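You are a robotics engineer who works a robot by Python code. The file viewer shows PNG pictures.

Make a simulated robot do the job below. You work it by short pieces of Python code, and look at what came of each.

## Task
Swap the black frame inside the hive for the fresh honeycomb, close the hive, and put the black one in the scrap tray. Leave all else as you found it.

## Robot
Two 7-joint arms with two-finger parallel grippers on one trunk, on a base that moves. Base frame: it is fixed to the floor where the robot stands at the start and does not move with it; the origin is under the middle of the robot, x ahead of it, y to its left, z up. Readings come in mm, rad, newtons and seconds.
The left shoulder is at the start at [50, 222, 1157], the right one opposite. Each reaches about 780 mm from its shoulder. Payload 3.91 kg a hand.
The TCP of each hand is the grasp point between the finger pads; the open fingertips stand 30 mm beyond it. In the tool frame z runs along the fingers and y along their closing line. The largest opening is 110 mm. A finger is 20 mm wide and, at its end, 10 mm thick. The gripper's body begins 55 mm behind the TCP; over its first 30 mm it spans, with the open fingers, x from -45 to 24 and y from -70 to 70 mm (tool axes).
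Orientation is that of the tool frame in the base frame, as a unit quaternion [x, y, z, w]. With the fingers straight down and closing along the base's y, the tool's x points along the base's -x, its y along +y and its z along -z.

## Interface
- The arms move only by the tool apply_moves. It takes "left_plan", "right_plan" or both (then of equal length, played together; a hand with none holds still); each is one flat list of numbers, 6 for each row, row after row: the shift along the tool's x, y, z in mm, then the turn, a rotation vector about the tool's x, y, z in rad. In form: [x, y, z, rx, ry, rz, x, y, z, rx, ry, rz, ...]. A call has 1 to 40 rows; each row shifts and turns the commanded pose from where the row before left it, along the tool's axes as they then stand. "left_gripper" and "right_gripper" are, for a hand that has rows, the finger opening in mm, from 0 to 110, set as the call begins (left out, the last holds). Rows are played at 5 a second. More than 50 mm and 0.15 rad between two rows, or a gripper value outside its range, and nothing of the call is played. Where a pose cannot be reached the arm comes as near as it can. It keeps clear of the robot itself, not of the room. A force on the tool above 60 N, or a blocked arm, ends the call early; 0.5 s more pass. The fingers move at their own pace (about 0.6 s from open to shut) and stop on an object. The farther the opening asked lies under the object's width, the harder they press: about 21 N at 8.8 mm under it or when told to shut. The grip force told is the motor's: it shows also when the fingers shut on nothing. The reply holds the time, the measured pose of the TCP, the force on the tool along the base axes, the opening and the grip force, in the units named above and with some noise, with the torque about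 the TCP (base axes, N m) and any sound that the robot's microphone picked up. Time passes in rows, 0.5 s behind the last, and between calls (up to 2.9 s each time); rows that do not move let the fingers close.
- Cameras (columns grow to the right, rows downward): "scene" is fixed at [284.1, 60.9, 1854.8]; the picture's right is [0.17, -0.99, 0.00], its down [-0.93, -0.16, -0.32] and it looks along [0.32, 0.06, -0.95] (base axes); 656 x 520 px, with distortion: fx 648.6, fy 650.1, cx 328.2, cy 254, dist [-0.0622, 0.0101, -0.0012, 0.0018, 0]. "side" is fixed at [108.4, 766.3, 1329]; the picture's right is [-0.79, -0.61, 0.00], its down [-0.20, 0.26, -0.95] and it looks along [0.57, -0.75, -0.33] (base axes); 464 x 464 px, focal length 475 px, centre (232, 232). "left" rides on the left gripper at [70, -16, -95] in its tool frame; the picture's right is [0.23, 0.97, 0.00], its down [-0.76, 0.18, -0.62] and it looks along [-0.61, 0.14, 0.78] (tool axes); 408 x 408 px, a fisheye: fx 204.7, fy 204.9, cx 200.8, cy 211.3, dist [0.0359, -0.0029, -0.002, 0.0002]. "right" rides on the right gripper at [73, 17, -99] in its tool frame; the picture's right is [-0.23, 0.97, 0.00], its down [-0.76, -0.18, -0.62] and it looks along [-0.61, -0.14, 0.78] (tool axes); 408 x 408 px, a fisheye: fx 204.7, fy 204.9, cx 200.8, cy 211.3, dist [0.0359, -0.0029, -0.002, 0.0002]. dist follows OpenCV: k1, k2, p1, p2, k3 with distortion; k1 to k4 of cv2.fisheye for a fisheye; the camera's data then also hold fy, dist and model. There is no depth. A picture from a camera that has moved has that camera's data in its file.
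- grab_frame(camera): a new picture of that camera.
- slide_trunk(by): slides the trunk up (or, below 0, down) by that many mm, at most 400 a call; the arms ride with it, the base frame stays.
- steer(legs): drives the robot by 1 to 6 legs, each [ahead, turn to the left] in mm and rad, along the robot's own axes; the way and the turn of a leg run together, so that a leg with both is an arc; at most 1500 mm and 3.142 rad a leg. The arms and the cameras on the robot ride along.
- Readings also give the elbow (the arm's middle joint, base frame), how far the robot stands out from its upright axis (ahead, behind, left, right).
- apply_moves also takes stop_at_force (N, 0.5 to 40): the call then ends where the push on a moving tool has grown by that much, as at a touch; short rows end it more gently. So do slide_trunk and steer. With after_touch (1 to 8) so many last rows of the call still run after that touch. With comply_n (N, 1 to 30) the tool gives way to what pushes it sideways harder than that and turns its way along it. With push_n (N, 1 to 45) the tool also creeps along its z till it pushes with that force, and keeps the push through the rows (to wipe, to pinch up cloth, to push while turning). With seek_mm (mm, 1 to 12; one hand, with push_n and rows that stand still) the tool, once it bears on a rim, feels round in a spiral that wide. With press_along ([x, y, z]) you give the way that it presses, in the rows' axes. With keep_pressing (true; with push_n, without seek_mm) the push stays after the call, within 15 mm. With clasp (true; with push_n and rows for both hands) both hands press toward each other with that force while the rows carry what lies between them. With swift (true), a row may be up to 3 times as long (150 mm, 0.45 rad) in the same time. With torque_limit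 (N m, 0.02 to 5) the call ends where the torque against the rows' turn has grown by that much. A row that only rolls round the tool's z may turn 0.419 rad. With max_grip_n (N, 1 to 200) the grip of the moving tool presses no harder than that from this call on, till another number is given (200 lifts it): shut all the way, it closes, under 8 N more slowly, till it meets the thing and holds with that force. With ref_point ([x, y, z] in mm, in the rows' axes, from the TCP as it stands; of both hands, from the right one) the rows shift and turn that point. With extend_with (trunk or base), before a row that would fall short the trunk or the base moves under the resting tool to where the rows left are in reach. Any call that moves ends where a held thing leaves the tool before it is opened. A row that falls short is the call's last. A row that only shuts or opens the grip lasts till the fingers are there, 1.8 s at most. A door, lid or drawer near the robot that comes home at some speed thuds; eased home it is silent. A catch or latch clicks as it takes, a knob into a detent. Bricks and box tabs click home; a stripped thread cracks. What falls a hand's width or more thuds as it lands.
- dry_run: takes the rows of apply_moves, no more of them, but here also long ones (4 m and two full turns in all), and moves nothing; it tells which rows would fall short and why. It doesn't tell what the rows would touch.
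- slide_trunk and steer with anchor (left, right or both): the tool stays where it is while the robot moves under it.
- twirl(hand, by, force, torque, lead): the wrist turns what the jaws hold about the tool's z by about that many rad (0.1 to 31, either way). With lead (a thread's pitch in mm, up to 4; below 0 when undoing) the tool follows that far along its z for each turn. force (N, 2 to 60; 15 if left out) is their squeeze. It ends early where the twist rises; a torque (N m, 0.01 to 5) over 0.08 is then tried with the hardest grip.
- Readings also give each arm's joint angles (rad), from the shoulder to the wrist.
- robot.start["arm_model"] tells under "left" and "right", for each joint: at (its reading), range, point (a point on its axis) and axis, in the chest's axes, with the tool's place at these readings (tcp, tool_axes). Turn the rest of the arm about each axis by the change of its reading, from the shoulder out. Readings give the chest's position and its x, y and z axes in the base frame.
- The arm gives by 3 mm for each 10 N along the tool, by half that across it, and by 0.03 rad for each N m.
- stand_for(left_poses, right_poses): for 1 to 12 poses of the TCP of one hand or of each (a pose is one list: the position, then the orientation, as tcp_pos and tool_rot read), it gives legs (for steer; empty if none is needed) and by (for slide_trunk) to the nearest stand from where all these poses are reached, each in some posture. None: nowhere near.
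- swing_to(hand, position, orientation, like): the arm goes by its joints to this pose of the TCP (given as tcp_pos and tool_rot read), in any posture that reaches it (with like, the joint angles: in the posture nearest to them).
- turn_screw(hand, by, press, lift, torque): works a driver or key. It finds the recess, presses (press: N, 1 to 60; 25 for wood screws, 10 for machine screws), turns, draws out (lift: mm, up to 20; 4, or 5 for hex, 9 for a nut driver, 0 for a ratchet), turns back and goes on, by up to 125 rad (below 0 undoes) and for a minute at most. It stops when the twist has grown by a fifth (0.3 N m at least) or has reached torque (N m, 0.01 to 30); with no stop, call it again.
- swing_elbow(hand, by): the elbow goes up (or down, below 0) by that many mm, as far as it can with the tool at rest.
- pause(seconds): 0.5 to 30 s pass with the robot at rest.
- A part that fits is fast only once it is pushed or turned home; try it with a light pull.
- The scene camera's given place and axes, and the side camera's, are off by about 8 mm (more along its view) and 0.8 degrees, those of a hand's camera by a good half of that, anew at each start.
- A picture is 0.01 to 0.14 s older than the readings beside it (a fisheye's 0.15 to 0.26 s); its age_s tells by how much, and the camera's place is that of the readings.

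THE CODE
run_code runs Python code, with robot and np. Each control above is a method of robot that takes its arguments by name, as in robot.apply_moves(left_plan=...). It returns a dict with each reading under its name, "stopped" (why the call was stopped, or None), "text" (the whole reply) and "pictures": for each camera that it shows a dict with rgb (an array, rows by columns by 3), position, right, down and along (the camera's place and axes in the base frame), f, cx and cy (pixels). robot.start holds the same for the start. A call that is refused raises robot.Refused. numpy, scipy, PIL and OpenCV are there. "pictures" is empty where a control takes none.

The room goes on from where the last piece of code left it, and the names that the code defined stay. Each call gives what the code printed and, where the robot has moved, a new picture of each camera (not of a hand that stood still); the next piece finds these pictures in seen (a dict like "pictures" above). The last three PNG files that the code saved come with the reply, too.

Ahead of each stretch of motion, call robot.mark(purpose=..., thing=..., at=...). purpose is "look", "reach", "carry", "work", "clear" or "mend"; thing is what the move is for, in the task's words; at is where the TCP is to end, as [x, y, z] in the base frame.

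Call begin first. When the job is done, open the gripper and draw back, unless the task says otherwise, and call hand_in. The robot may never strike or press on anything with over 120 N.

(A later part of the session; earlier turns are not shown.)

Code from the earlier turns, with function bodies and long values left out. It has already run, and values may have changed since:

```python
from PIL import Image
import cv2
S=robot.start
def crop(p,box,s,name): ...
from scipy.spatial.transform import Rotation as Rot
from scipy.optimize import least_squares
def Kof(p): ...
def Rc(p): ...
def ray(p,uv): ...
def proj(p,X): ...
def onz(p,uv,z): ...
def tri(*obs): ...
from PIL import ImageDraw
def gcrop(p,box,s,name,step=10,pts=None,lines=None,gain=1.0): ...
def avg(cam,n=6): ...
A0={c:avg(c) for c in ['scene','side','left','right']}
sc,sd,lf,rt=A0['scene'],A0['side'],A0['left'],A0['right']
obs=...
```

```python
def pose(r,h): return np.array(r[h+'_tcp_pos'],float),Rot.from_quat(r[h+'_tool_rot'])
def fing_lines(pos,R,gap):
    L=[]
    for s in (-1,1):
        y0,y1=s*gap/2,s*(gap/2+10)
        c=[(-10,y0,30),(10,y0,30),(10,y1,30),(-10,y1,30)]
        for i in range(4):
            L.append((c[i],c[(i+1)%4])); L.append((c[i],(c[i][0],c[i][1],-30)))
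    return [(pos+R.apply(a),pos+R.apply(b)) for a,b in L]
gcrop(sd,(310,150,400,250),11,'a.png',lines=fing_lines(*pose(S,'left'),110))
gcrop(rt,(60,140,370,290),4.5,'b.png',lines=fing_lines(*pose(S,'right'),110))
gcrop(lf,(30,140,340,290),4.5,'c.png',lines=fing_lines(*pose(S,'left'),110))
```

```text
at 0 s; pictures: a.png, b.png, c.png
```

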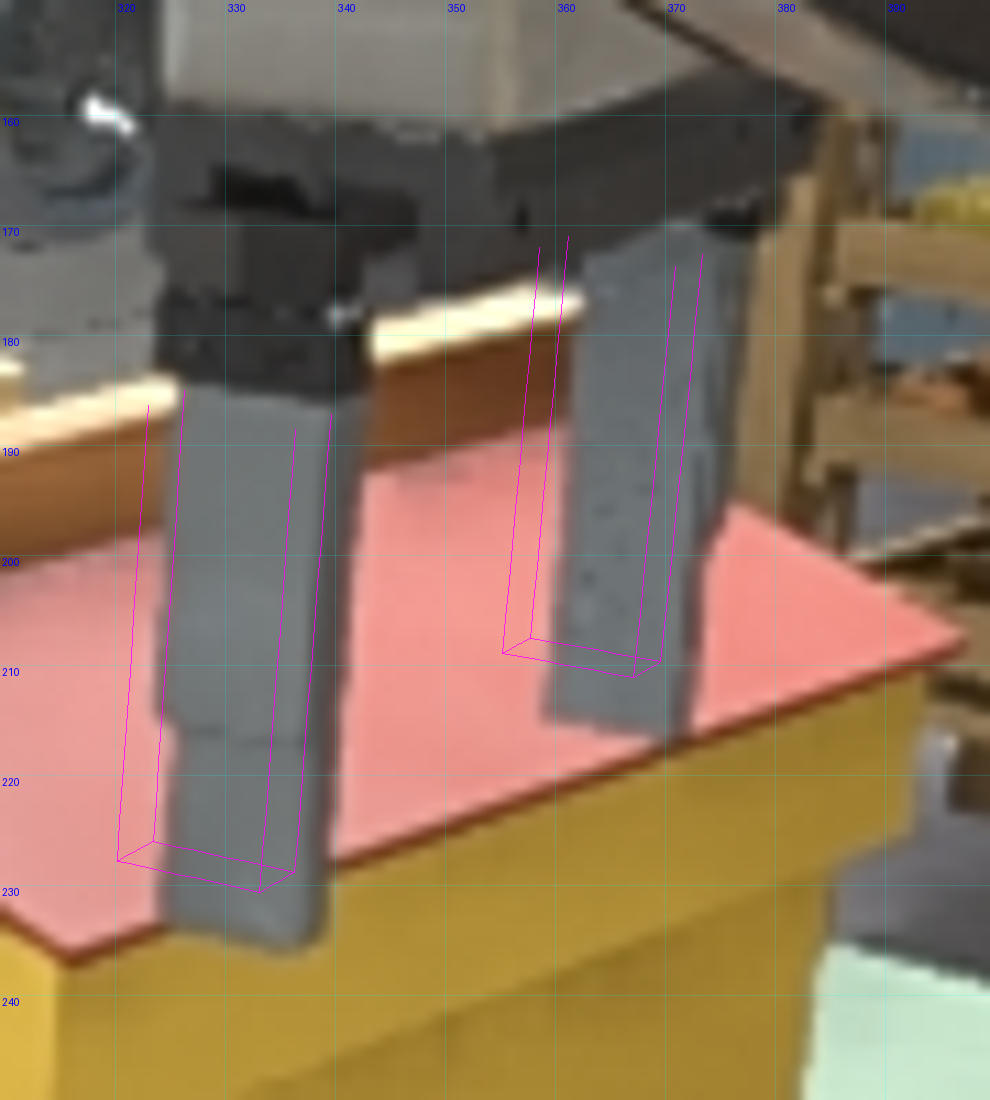

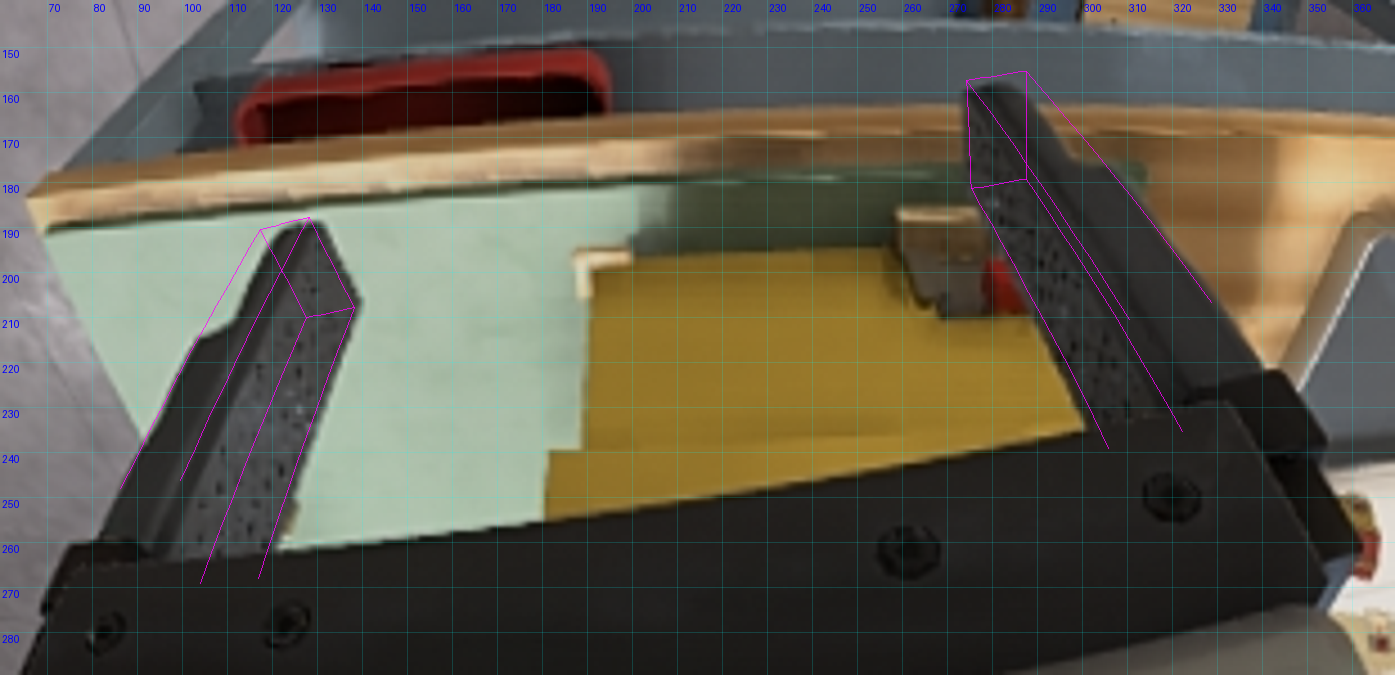

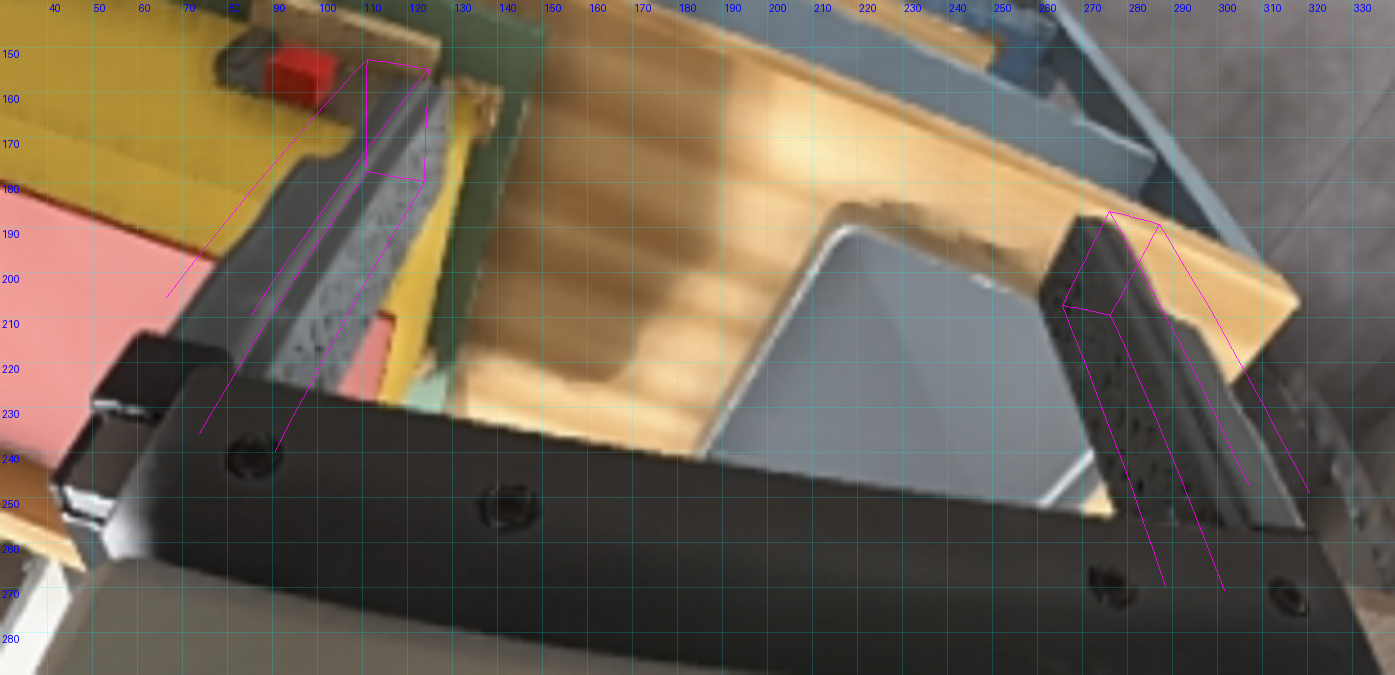

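```python
CAMS=['scene','side','left','right']
for c in CAMS: A0[c]['cam']=c
CAL={c:np.zeros(6) for c in CAMS}
def corr(p,cal=None):
    v=(cal or CAL)[p['cam']]; R=Rc(p); q=dict(p)
    q['position']=np.array(p['position'],float)+R.T@v[:3]
    R2=Rot.from_rotvec(v[3:]).as_matrix().T@R
    q['right'],q['down'],q['along']=R2; return q
known=[]
def addknown(p,r,h,tp,uv,w=1.0):
    pos,R=pose(r,h); known.append((p,pos+R.apply(tp),np.array(uv,float),w))
for tp,uv in [((9.5,-55,30),(130.7,188.5)),((-9.5,-55,30),(140,206.5)),((9.5,55,30),(273.2,159.5)),((-9.5,55,30),(274,181))]: addknown(rt,S,'right',tp,uv,1.2)
for tp,uv in [((9.5,-55,30),(128.6,157.5)),((-9.5,-55,30),(128.5,180)),((9.5,55,30),(268.7,187.3)),((-9.5,55,30),(260,205))]: addknown(lf,S,'left',tp,uv,1.2)
for tp,uv in [((-10,63,30),(324,233.3)),((10,63,30),(336.5,236.3)),((-10,-55,30),(358.7,214.8)),((10,-55,30),(370.5,217))]: addknown(sd,S,'left',tp,uv,0.8)
obs['roofBR']=[(sc,(620.5,245.8))]
obs['ridgeFR']=[(sc,(622.7,311.7))]
obs['ridgeBR']=[(sc,(625,298.6))]
level=[['roofFL','roofBL','roofFR','roofBR'],['ridgeFL','ridgeBL','ridgeFR','ridgeBR'],['matFL','matFR'],['tableFR','tableFL'],['landFL','landFR'],['sheetBR','sheetBL'],['trayBR','trayBL']]
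def extra(X):
    r=[]
    r+=list((X['roofFL']+X['roofBR']-X['roofBL']-X['roofFR'])/0.5)
    a=X['roofFL']-X['roofFR'];b=X['roofBL']-X['roofFL']
    r.append(a@b/np.linalg.norm(a)/0.5)
    r+=list((X['ridgeFL']-X['ridgeFR']-a)/0.5); r+=list((X['ridgeBL']-X['ridgeBR']-a)/0.5)
    return r
W={'trayBR':2.5,'trayBL':2.5,'cornFR':1.2,'landFR':1.2,'rackBL':1.5,'sheetTR':1.2,'sheetBL':1.2}
def BA(extra=extra,verbose=True):
    global CAL,PT
    names=list(obs)
    X0=[]
    for k in names:
        o=obs[k]
        X0.append(tri(*[(corr(p),uv) for p,uv in o])[0] if len(o)>1 else onz(corr(o[0][0]),o[0][1],1000))
    def unpack(v): return {c:v[6*i:6*i+6] for i,c in enumerate(CAMS)},{k:v[24+3*i:27+3*i] for i,k in enumerate(names)}
    def res(v):
        cal,X=unpack(v); r=[]
        for c in CAMS:
            s=np.array([5,5,8,.008,.008,.008])*(1 if c in('scene','side') else 0.6)
            r+=list(cal[c]/s)
        cache={}
        def cp(p):
            if id(p) not in cache: cache[id(p)]=corr(p,cal)
            return cache[id(p)]
        for k in names:
            for p,uv in obs[k]: r+=list((proj(cp(p),X[k])[0]-uv)/W.get(k,0.6))
        for p,P,uv,w in known: r+=list((proj(cp(p),P)[0]-uv)/w)
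        for g in level:
            for k in g[1:]: r.append((X[k][2]-X[g[0]][2])/0.5)
        r+=extra(X)
        return np.array(r)
    v0=np.concatenate([CAL[c] for c in CAMS]+X0)
    s=least_squares(res,v0,x_scale='jac',loss='soft_l1',f_scale=1.5)
    CAL,PT=unpack(s.x)
    cov=np.linalg.pinv(s.jac.T@s.jac); sig=np.sqrt(np.diag(cov))
    if verbose:
        for c in CAMS: print(c,CAL[c][:3].round(1),np.degrees(CAL[c][3:]).round(2))
        for i,k in enumerate(names): print(k,PT[k].round(1),'sd',sig[24+3*i:27+3*i].round(1),[(proj(corr(p),PT[k])[0]-uv).round(1).tolist() for p,uv in obs[k]])
        print([(proj(corr(p),P)[0]-uv).round(1).tolist() for p,P,uv,w in known])
BA()
```

```text
scene [ 5.6  4.6 15.4] [ 0.39  0.86 -0.  ]
side [-0.4 -5.3 -3.1] [ 0.18 -0.4  -0.35]
left [  1.    2.6 -12.6] [0.44 0.07 0.21]
right [-0.4  0.1 -4.1] [-0.15 -0.02 -0.05]
roofFL [ 487.2   30.9 1049.2] sd [1.3 1.1 1.4] [[0.2, 0.3], [-0.0, -0.0], [-0.2, 0.6]]
roofBL [ 685.3   -2.8 1049.2] sd [2.4 1.5 1.4] [[0.2, 0.1], [-0.1, 0.2]]
roofFR [ 439.  -253.  1049.1] sd [1.5 2.3 1.4] [[-0.3, 0.1], [0.1, -0.0]]
ridgeFL [ 578.    15.3 1102.5] sd [1.8 1.5 1.4] [[-0.0, 0.4], [-0.5, -0.0]]
ridgeBL [ 594.5   12.6 1102.5] sd [1.8 1.5 1.5] [[-0.3, -0.1], [0.1, 0.2]]
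matFL [463.5  39.5 873.2] sd [1.4 1.2 2.2] [[0.4, -0.0], [0.1, 0.1], [0.2, 0.1], [0.4, -0.1]]
matFR [ 366.3 -522.1  873.2] sd [2.2 4.2 2.2] [[-0.1, 0.0], [-0.1, -0.1]]
tableFR [ 349.7 -537.6  856.4] sd [2.4 5.9 4. ] [[0.1, 0.1], [0.1, 0.2]]
tableFL [526.  479.5 856.4] sd [2.7 3.9 4. ] [[0.1, -0.0], [0.2, -0.0]]
landFL [473.7  -6.2 884.5] sd [1.5 1.4 2.2] [[-0.2, -0.5], [-0.1, 0.0], [-0.4, -1.2]]
landFR [458.9 -94.2 884.5] sd [1.9 1.8 2.3] [[-0.3, -0.2], [-0.1, -0.7], [0.2, -1.8], [-0.2, 0.9]]
cornFR [ 448.4 -248.3  878.6] sd [2.1 2.7 3.6] [[-0.1, -0.0], [-0.2, -0.3], [-0.4, 0.6], [0.5, -0.8]]
sheetBR [728.6  20.8 862.7] sd [3.1 1.9 3.1] [[-0.0, -0.0], [0.0, -0.1]]
sheetBL [804.2 432.4 862.8] sd [4.1 3.4 3.1] [[-0.3, -0.1], [0.1, 0.0], [-0.8, -0.2]]
sheetTR [ 876.4   -7.9 1121.7] sd [4.6 2.5 3.6] [[0.1, 0.1], [-0.2, -0.1]]
rackBL [ 889.4 -361.1  989.7] sd [6.3 5.1 5.5] [[0.1, -0.1], [0.5, -0.1], [0.8, -0.0]]
trayBR [711.6 152.6 885.8] sd [5.  3.9 4.8] [[0.3, 0.5], [-0.7, 0.1]]
trayBL [759.5 378.1 885.7] sd [5.5 4.1 4.8] [[-0.3, -0.3], [0.4, -0.1]]
roofBR [ 637.  -286.9 1049.2] sd [2.5 2.6 1.4] [[-0.2, -0.1]]
ridgeFR [ 529.7 -268.5 1102.5] sd [1.9 2.5 1.5] [[0.1, -0.1]]
ridgeBR [ 546.3 -271.2 1102.5] sd [2.  2.5 1.5] [[0.3, 0.0]]
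[[0.1, -0.4], [-0.0, 0.3], [-0.1, -0.6], [0.0, 0.1], [0.7, 0.8], [-0.3, 0.2], [-0.0, -0.5], [-0.2, 0.3], [0.1, -0.0], [0.5, -0.1], [-0.1, -0.3], [-0.0, -0.1]]
at 0 s; pictures: none, as the robot has not moved
```

```python
HC=(PT['roofFL']+PT['roofBR'])/2; HC[2]=0
d=PT['roofBL']-PT['roofFL']; yaw=np.arctan2(d[1],d[0]); print(HC,np.degrees(yaw))
RH=Rot.from_euler('z',yaw)
toH=lambda X:RH.inv().apply(np.array(X,float)-HC)
frH=lambda X:RH.apply(np.array(X,float))+HC
for k in PT: print(k,toH(PT[k]).round(1))
csc,csd,clf,crt=[corr(p) for p in (sc,sd,lf,rt)]
print('matBL',toH(onz(csc,(440.5,90),873)).round())
print('rack near foot',toH(onz(csc,(602,236.5),873)).round(),'far foot',toH(onz(csc,(619.5,157.5),873)).round())
print('rack near top',toH(onz(csc,(634.3,208.7),990)).round(),toH(onz(csc,(636.3,199.8),990)).round(),'far top',toH(onz(csc,(651,122),990)).round())
print('tray',[toH(onz(csc,uv,886)).round() for uv in [(121,247),(233,293),(266,286),(306,192),(175,144)]])
gcrop(rt,(150,0,330,80),7,'a.png')
gcrop(lf,(100,0,280,80),7,'b.png')
gcrop(sd,(240,165,340,225),12,'c.png')
for uv in [(197,59),(224,56),(268,51),(294,47)]: print(onz(crt,uv,50).round())
for uv in [(133,27),(160,30),(201,38),(230,42)]: print(onz(clf,uv,50).round())
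```

```text
[ 562.08743779 -128.00041664    0.        ] -9.658006475427166
roofFL [-100.5  144.  1049.2]
roofBL [ 100.4  144.  1049.2]
roofFR [-100.4 -143.9 1049.1]
ridgeFL [  -8.4  144.  1102.5]
ridgeBL [   8.4  144.  1102.5]
matFL [-125.3  148.6  873.2]
matFR [-126.9 -421.4  873.2]
tableFR [-140.7 -439.4  856.4]
tableFL [-137.5  592.8  856.4]
landFL [-107.5  105.2  884.5]
landFR [-107.4   16.   884.5]
cornFR [ -91.9 -137.6  878.6]
sheetBR [139.2 174.7 862.7]
sheetBL [144.6 593.1 862.8]
sheetTR [ 289.7  171.2 1121.7]
rackBL [ 361.7 -174.9  989.7]
trayBR [100.3 301.7 885.8]
trayBL [109.7 532.1 885.7]
roofBR [ 100.5 -144.  1049.2]
ridgeFR [  -8.3 -143.9 1102.5]
ridgeBR [   8.5 -143.8 1102.5]
matBL [371. 148. 873.]
rack near foot [ 196. -175.  873.] far foot [ 348. -176.  873.]
rack near top [ 195. -174.  990.] [ 210. -174.  990.] far top [ 347. -174.  990.]
tray [array([-82., 542., 886.]), array([-92., 348., 886.]), array([-65., 304., 886.]), array([104., 300., 886.]), array([113., 535., 886.])]
[ 145. -165.   50.]
[158. -23.  50.]
[161. 218.  50.]
[147. 373.  50.]
[ 108. -306.   50.]
[ 111. -156.   50.]
[118.  64.  50.]
[100. 215.  50.]
at 0 s; pictures: a.png, b.png, c.png
```

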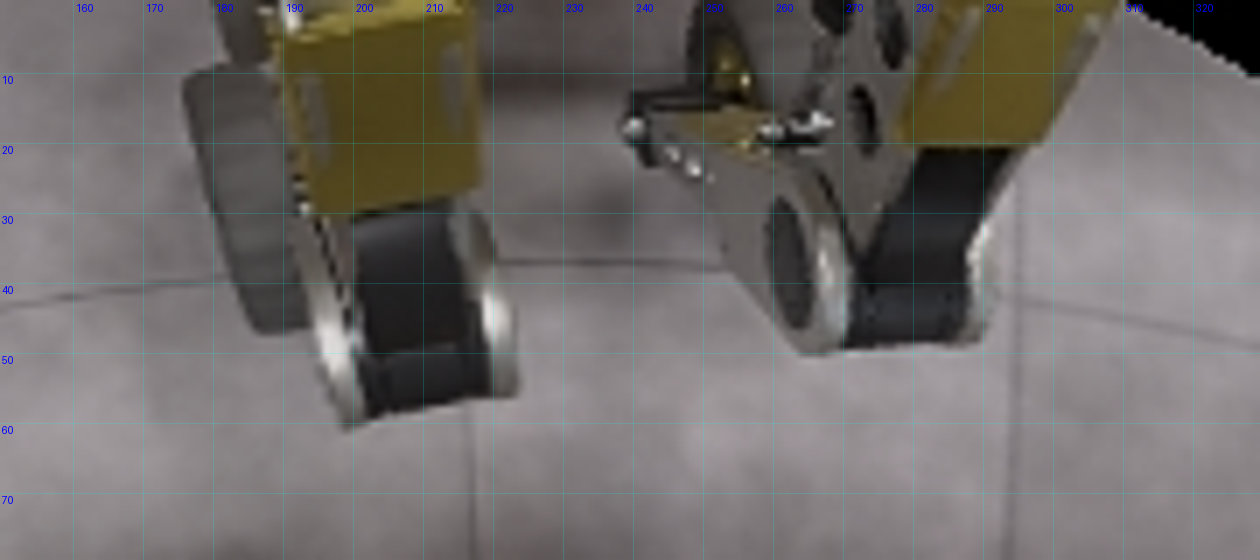

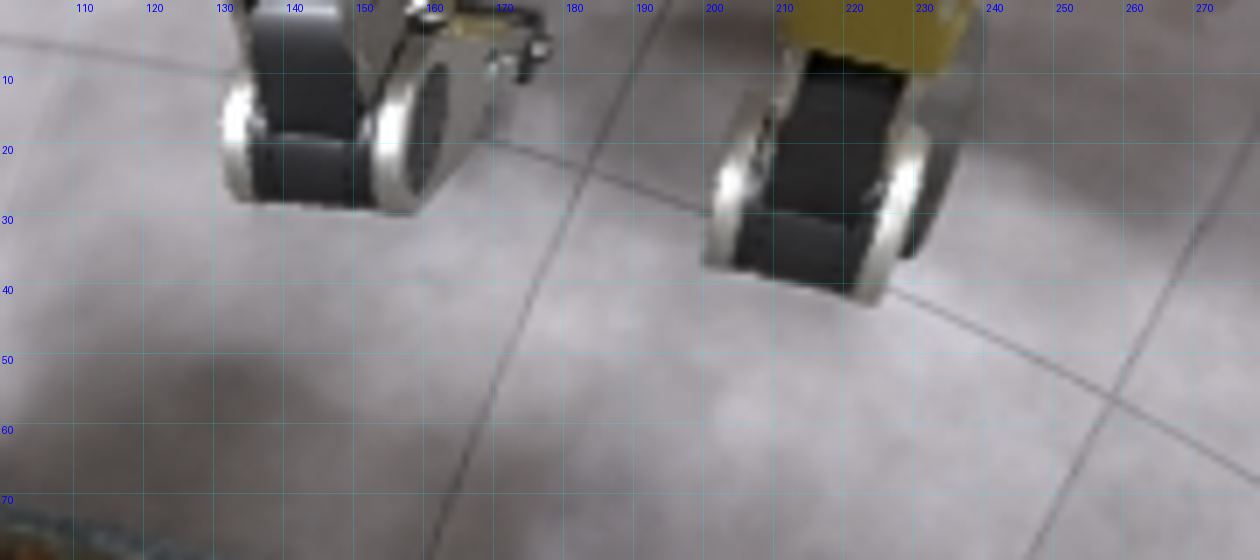

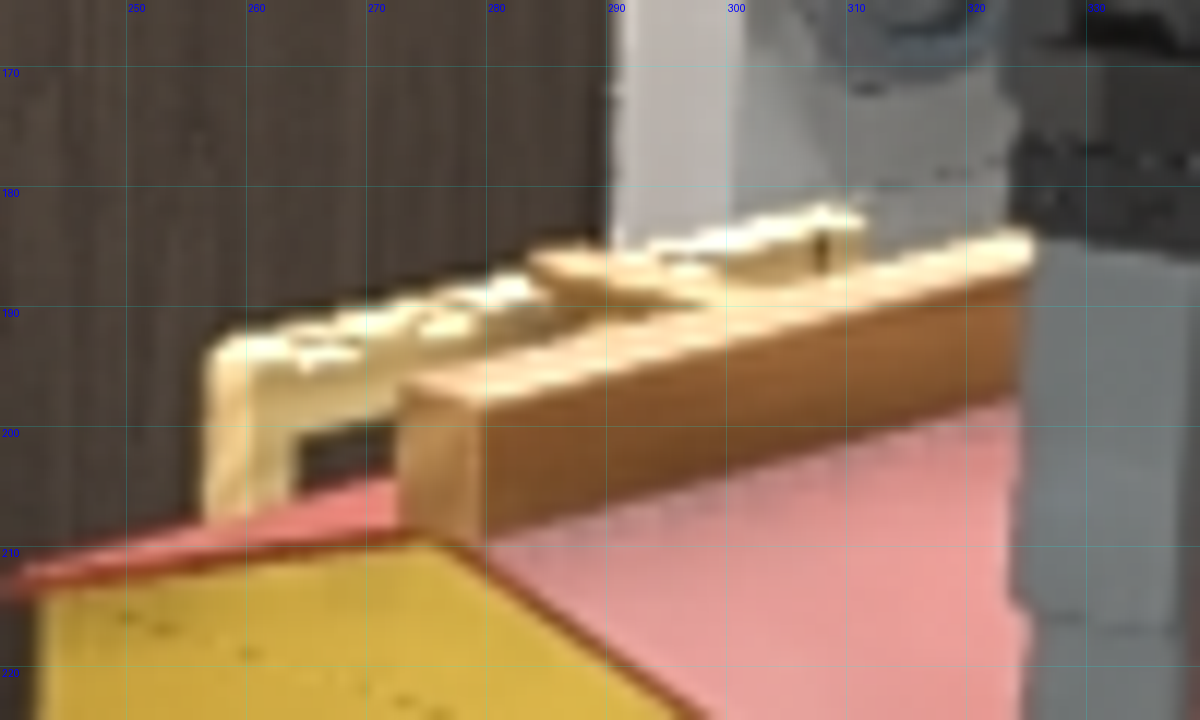

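```python
for a,b in [((198,60.5),(133,27.5)),((223,56),(157,30)),((264,50),(200,37.5)),((288,48),(224.5,43))]: print('knee',*tri((crt,a),(clf,b)))
def onu(p,uv,u):
    o,d=ray(p,uv); o=toH(o); d=RH.inv().apply(d); return o+d*(u-o[0])/d[0]
def onv(p,uv,v):
    o,d=ray(p,uv); o=toH(o); d=RH.inv().apply(d); return o+d*(v-o[1])/d[1]
def onh(p,uv,z): return toH(onz(p,uv,z))
print('fresh far end',onu(csd,(283.5,186),355).round(),onu(csd,(289,185),355).round(),'rack right end',onu(csd,(311.5,183),347).round())
print('ridge foot',onv(csd,(279.6,209.5),144).round(1),'skirt',[onv(csd,uv,140).round(1) for uv in [(314,255.7),(243.3,232),(243,213),(314.5,237)]])
print('skirt R',onu(csd,(392.3,224.7),-95).round(1),onu(crt,(181.5,239.7),-95).round(1))
print('body',[onv(csd,uv,130).round(1) for uv in [(309.5,313),(249.5,287),(250,235),(312,257)]],onu(csd,(379.5,277),-85).round(1),onu(csd,(385.5,229),-85).round(1))
print('table leg', onh(csd,(440,290),750).round())
AM=S['arm_model']
def fk(h,q,all=False):
    m=AM[h]; R=Rot.identity(); t=np.zeros(3); pts=[]
    for i in range(7):
        a=np.array(m['axis'][i]); p=np.array(m['point'][i]); pts.append(R.apply(p)+t)
        Ri=Rot.from_rotvec(a/np.linalg.norm(a)*(q[i]-m['at'][i]))
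        t=t+R.apply(p-Ri.apply(p)); R=R*Ri
    tcp=R.apply(m['tcp'])+t; RR=R*Rot.from_matrix(np.array(m['tool_axes']).T)
    return (tcp,RR,pts) if all else (tcp,RR)
DOWN=Rot.from_quat([0,1,0,0])
def ori(yawdeg,tilt=0,tiltx=0):
    # yaw relative to the hive; tilt>0: fingers point along the tool's -x (away from the camera side)
    return RH*Rot.from_euler('z',np.radians(yawdeg))*DOWN*Rot.from_euler('y',-np.radians(tilt))*Rot.from_euler('x',np.radians(tiltx))
def P7(pH,R): return list(frH(pH))+list(R.as_quat())
print(ori(0,20).apply([0,0,1]))
for nm,ps in {'roof+90':[P7((0,0,1112),ori(90))],'roof-90':[P7((0,0,1112),ori(-90))],'fresh':[P7((278,-270,1005),ori(0))],'behind':[P7((220,0,925),ori(90))],
  'all':[P7((0,0,1112),ori(90)),P7((278,-270,1005),ori(0)),P7((220,0,925),ori(90)),P7((25,-290,990),ori(0))]}.items():
    print(nm,robot.stand_for(right_poses=ps)['text'])
print(toH([0,0,0]),toH([50,-222,1157]),toH([50,222,1157]))
```

```text
knee [ 177.1 -162.6  467.8] [2.6, 2.6]
knee [178.7 -75.9 466.8] [2.4, 2.4]
knee [177.2  74.1 452. ] [3.5, 3.5]
knee [177.3 160.4 465.6] [4.4, 4.4]
fresh far end [ 355. -282.  995.] [ 355. -308.  994.] rack right end [ 347. -411.  986.]
ridge foot [ -10.6  144.  1080.4] skirt [array([ -96.2,  140. , 1008.9]), array([  93.7,  140. , 1007.1]), array([  95.3,  140. , 1049.1]), array([ -94.7,  140. , 1045.3])]
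skirt R [ -95.  -140.8 1008.4] [ -95.  -138.6 1006.8]
body [array([-86.6, 130. , 881.9]), array([ 82.2, 130. , 878.6]), array([  83.3,  130. , 1000.7]), array([ -84.2,  130. , 1000. ])] [ -85.  -128.9  880.8] [ -85.  -131.3  997.8]
table leg [-100. -446.  750.]
[ 0.33717259 -0.05737965 -0.93969262]
roof+90 legs: [[75.0, 0.0]]
by: 0.0
roof-90 legs: [[75.0, 0.0]]
by: 0.0
fresh legs: [[0.0, -1.326], [309.2, 0.0], [0.0, 2.374]]
by: 0.0
behind legs: [[0.0, 0.785], [212.1, 0.0], [0.0, -0.262]]
by: 0.0
all legs: [[0.0, -1.107], [167.7, 0.0], [0.0, 2.154]]
by: 0.0
[-575.59503227   31.88656774    0.        ] [-489.05944855 -178.57861406 1157.        ] [-563.54794655  259.12843828 1157.        ]
at 0 s; pictures: scene, side
```

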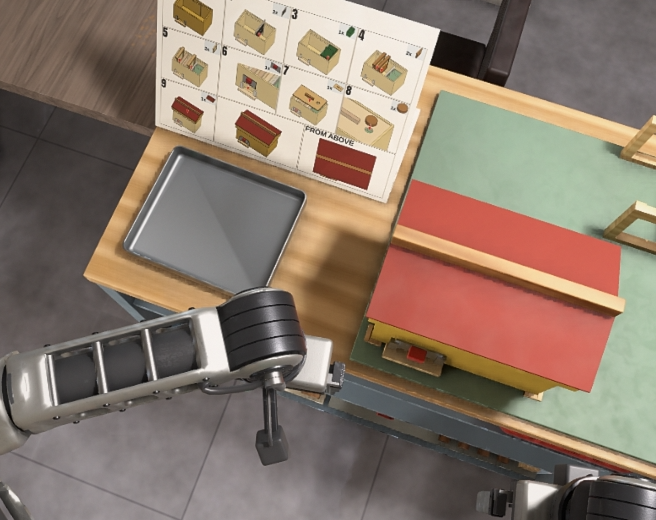

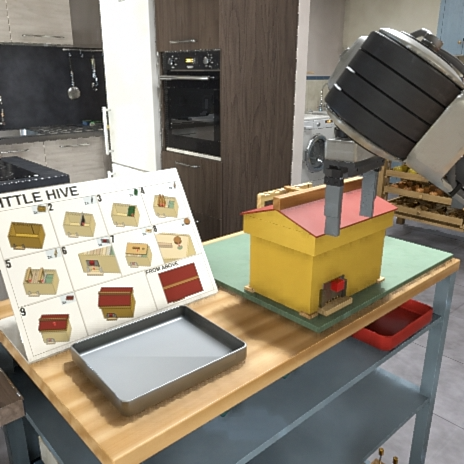

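```python
for nm,o in {'sh1L':[(crt,(385,152)),(clf,(286,174))],'sh2L':[(crt,(347,128)),(clf,(264,145))],'sh1R':[(csd,(441,316)),(crt,(102.5,158)),(clf,(8.5,84))],'sh2R':[(crt,(128,131)),(clf,(54,74)),(csd,(431,401))],'sh3L':[(crt,(309,106.5)),(clf,(246,121.5))]}.items():
    X,e=tri(*o); print(nm,toH(X).round(),e)
def ik(h,pH,R,chest,q0,head=0):
    Rb=Rot.from_euler('z',head)
    p=Rb.inv().apply(frH(pH)-chest); R=Rb.inv()*R; rg=np.array(AM[h]['range']); q0=np.clip(q0,rg[:,0]+1e-3,rg[:,1]-1e-3)
    def f(q):
        t,RR=fk(h,q); return np.concatenate([t-p,300*(RR*R.inv()).as_rotvec(),3*(q-q0)])
    s=least_squares(f,q0,bounds=(rg[:,0],rg[:,1]))
    el=toH(Rb.apply(fk(h,s.x,True)[2][3])+chest)
    return s.x,np.linalg.norm(s.fun[:6]),el
for dz in (0,60):
  chest=np.array([190,1,1157+dz]); print('dz',dz)
  q=np.array(S['right_joint angles'])
  for nm,p,R in [('roof',(0,0,1115),ori(-90)),('roofup',(0,0,1190),ori(-90)),('roofdn',(22,-290,980),ori(-180)),('cover',(0,0,1065),ori(-90)),('coverdn',(200,0,915),ori(-90)),('fresh',(278,-295,1010),ori(-180,-15)),('freshup',(278,-295,1170),ori(-180,-15)),('over',(0,50,1170),ori(-180,-15)),('in',(0,50,1040),ori(-180,-15))]:
    q,e,el=ik('right',p,R,chest,q); print(nm,q.round(2),round(e,1),el.round())
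  q=np.array(S['left_joint angles'])
  for nm,p,R in [('black',(0,50,1040),ori(0)),('up',(0,50,1170),ori(0)),('tray',(10,420,990),ori(0)),('tray+',(10,420,940),ori(0,0,50)),('tray-',(10,420,940),ori(0,0,-50))]:
    q,e,el=ik('left',p,R,chest,q); print(nm,q.round(2),round(e,1),el.round(),RH.inv().apply(R.apply([0,0,1])).round(2))
```

```text
sh1L [-138.  539.  711.] [2.6, 2.6]
sh2L [-140.  532.  467.] [3.0, 3.0]
sh1R [-129. -405.  696.] [1.6, 2.0, 3.4]
sh2R [-131. -414.  414.] [4.6, 6.2, 6.7]
sh3L [-148.  533.   76.] [6.1, 6.1]
dz 0
roof [ 1.82  0.67 -1.35  1.93 -1.25  1.84 -0.08] 0.1 [ -40. -274. 1222.]
roofup [ 1.96  0.61 -1.29  1.77 -1.13  1.98 -0.1 ] 0.0 [ -45. -258. 1258.]
roofdn [ 1.64  1.55 -1.6   1.98 -1.55  1.61  0.59] 0.1 [-228. -435. 1158.]
cover [ 1.76  0.7  -1.45  2.   -1.33  1.73 -0.07] 0.0 [ -41. -281. 1205.]
coverdn [ 1.5   0.41 -1.64  1.06 -1.58  1.46 -0.74] 0.1 [  -9. -197. 1137.]
fresh [ 1.64  0.85 -1.57  0.83 -1.61  1.39  0.15] 0.1 [ -58. -317. 1172.]
freshup [ 1.95  0.57 -1.58  0.31 -1.64  1.67 -0.1 ] 0.3 [ -38. -246. 1253.]
over [ 2.19  0.51 -1.59  1.89 -1.23  1.67  1.55] 0.1 [ -65. -236. 1314.]
in [ 1.98  0.53 -1.76  2.1  -1.51  1.45  1.71] 0.0 [ -37. -236. 1260.]
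black [ 2.02 -0.02 -1.83  1.51 -1.09  1.36 -1.89] 0.0 [-107.  313. 1282.] [ 0.  0. -1.]
up [ 2.2  -0.03 -1.67  1.29 -0.94  1.63 -2.  ] 0.0 [-134.  304. 1330.] [ 0.  0. -1.]
tray [ 1.98  0.96 -2.04  1.74 -1.36  1.41 -2.6 ] 0.1 [-244.  551. 1223.] [ 0.  0. -1.]
tray+ [ 0.67  0.82 -0.37  1.35 -1.35  1.79 -3.  ] 0.8 [-270.  525. 1004.] [-0.   -0.77 -0.64]
tray- [ 1.56  0.64 -1.87  1.79 -2.13  2.01 -2.18] 0.1 [-157.  494. 1149.] [ 0.    0.77 -0.64]
dz 60
roof [ 1.65  0.7  -1.35  2.01 -1.4   1.79 -0.06] 0.1 [ -36. -279. 1240.]
roofup [ 1.79  0.65 -1.27  1.9  -1.25  1.91 -0.06] 0.0 [ -36. -267. 1277.]
roofdn [ 1.44  1.54 -1.6   1.97 -1.64  1.43  0.6 ] 0.1 [-225. -434. 1213.]
cover [ 1.63  0.72 -1.51  2.05 -1.48  1.64 -0.07] 0.0 [ -39. -285. 1233.]
coverdn [ 1.39  0.37 -1.64  0.99 -1.64  1.37 -0.77] 0.1 [ -11. -188. 1165.]
fresh [ 1.51  0.85 -1.54  0.83 -1.63  1.28  0.16] 0.1 [ -59. -318. 1205.]
freshup [ 1.82  0.75 -1.53  0.65 -1.65  1.59  0.06] 0.0 [ -49. -293. 1276.]
over [ 1.99  0.53 -1.54  2.01 -1.4   1.66  1.65] 0.1 [ -40. -237. 1326.]
in [ 1.76  0.53 -1.74  2.13 -1.73  1.48  1.77] 0.0 [ -21. -235. 1263.]
black [ 1.92 -0.04 -1.9   1.54 -1.2   1.26 -1.85] 0.0 [ -94.  311. 1312.] [ 0.  0. -1.]
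up [ 2.1  -0.01 -1.72  1.42 -1.02  1.51 -1.94] 0.0 [-119.  313. 1366.] [ 0.  0. -1.]
tray [ 1.89  0.94 -2.12  1.74 -1.43  1.26 -2.58] 0.1 [-233.  549. 1266.] [ 0.  0. -1.]
tray+ [ 0.52  0.67 -0.18  1.37 -1.56  1.83 -3.  ] 25.0 [-276.  495. 1022.] [-0.   -0.77 -0.64]
tray- [ 1.31  0.63 -1.74  1.7  -2.34  2.01 -2.22] 0.2 [-163.  489. 1148.] [ 0.    0.77 -0.64]
at 0 s; pictures: none, as the robot has not moved
```

```python
LAST=S
def show(r):
    global LAST; LAST=r
    print('t',r['clock'],'stopped',r['stopped'])
    for h in ('left','right'):
        if h+'_tcp_pos' not in r: continue
        p,R=pose(r,h); e=(RH.inv()*R*DOWN.inv()).as_euler('ZYX',degrees=True)
        print(h,'H',toH(p).round(1),'ypr',e.round(2),'F(H)',RH.inv().apply(r[h+'_wrist_force']).round(1),'T(H)',RH.inv().apply(r[h+'_wrist_torque']).round(2),'gap',r[h+'_finger_gap'],r[h+'_grip_force'],'q',r[h+'_joint angles'],'elb',toH(r[h+'_elbow']).round())
    print(r.get('robot x, y, heading'),r.get('chest position'),[l for l in r['text'].split('\n') if not l.startswith(('left_','right_','clock','chest','robot x','stands','trunk'))])
robot.mark(purpose='reach',thing='hive roof',at=[470,-180,1197])
show(robot.slide_trunk(by=60))
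show(robot.steer(legs=[[180,0]]))
```

```text
t 1.3 stopped None
left H [-214.4  215.8 1205. ] ypr [ 9.66 -0.11  0.  ] F(H) [-0.2 -0.7 -0.2] T(H) [ 0.02 -0.03 -0.01] gap 110.1 0.1 q [2.257, 0.606, -1.822, 1.813, -0.997, 1.597, -1.997] elb [-392.  443. 1375.]
right H [-259.5  -97.  1196.6] ypr [ 9.54 -0.11  0.11] F(H) [ 1.3 -0.2 -0.1] T(H) [ 0.01 -0.03 -0.03] gap 110.1 0.1 q [1.731, 0.866, -1.061, 2.22, -1.07, 1.986, -1.649] elb [-255. -357. 1258.]
[4.2, -1.5, -0.001] [0.3, 0.4, 1217.5] []
t 7.0 stopped stopped in leg 1: the robot was blocked (the scanner: something stands in the base's way); the commanded pose is now the measured one
left H [ -70.4  240.2 1206.2] ypr [ 9.66 -0.23 -0.  ] F(H) [ 0.2 -0.2  0.1] T(H) [ 0.    0.   -0.01] gap 110.1 0.0 q [2.258, 0.606, -1.82, 1.812, -0.997, 1.599, -1.997] elb [-246.  466. 1377.]
right H [-114.1  -72.4 1196.6] ypr [ 9.54 -0.11  0.11] F(H) [0.1 0.4 0.8] T(H) [0.01 0.01 0.  ] gap 110.1 0.1 q [1.731, 0.864, -1.059, 2.22, -1.07, 1.988, -1.649] elb [-109. -332. 1263.]
[148.4, 1.9, 0.002] [148.0, -0.6, 1217.5] ['stops so far: 1', "stopped in leg 1: the robot was blocked (the scanner: something stands in the base's way); the commanded pose is now the measured one"]
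at 7 s; pictures: scene, right, left, side
```

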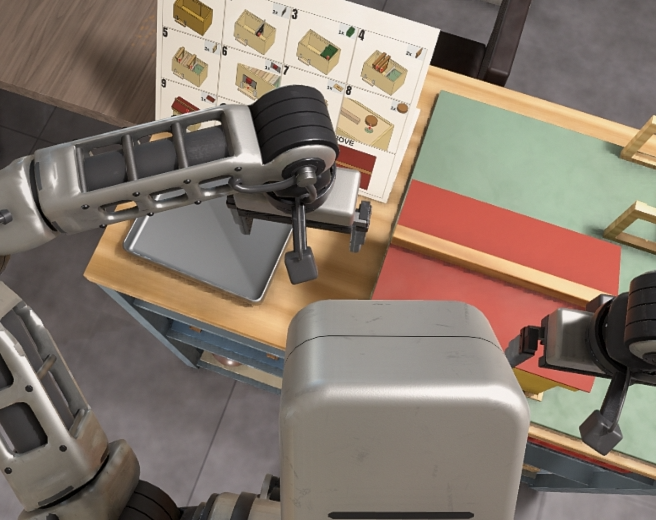

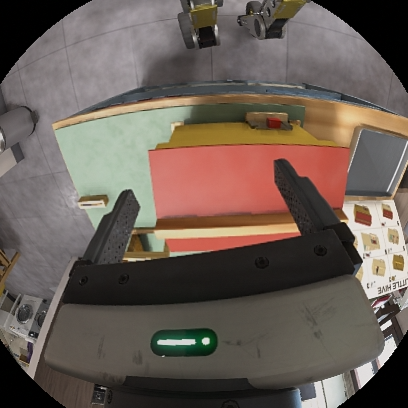

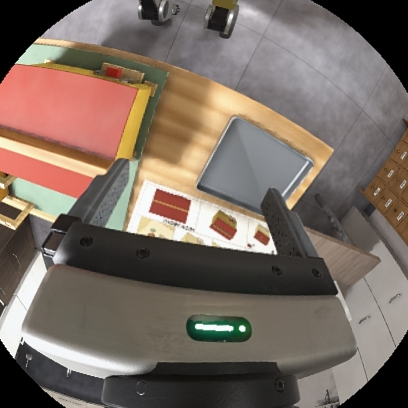

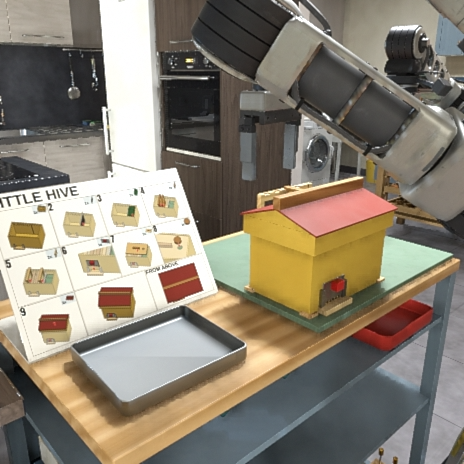

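```python
def avg(cam,n=6):
    fr=[robot.grab_frame(camera=cam) for i in range(n)]
    ps=[f['pictures'][cam] for f in fr]
    p=dict(ps[-1]); p['rgb']=np.mean([f['rgb'] for f in ps],0).round().astype(np.uint8); p['cam']=cam
    for k in ('position','right','down','along'): p[k]=np.mean([f[k] for f in ps],0)
    U,_,Vt=np.linalg.svd(Rc(p)); p['right'],p['down'],p['along']=U@Vt
    p['spread']=np.std([f['position'] for f in ps],0); p['r']={k:v for k,v in fr[-1].items() if k!='pictures'}
    return p
R1=LAST
A1={c:avg(c) for c in CAMS}
print(A1['right']['spread'],A1['right']['r'].keys(),R1['stands out'])
gcrop(A1['right'],(40,80,230,290),6,'a.png')
gcrop(A1['right'],(220,80,408,270),6,'b.png')
gcrop(A1['left'],(0,40,200,250),6,'c.png')
```

```text
[0.00000000e+00 0.00000000e+00 2.27373675e-13] dict_keys(['stopped', 'text', 'taken']) [431.0, 293.0, 440.0, 506.0]
at 7 s; pictures: a.png, b.png, c.png
```

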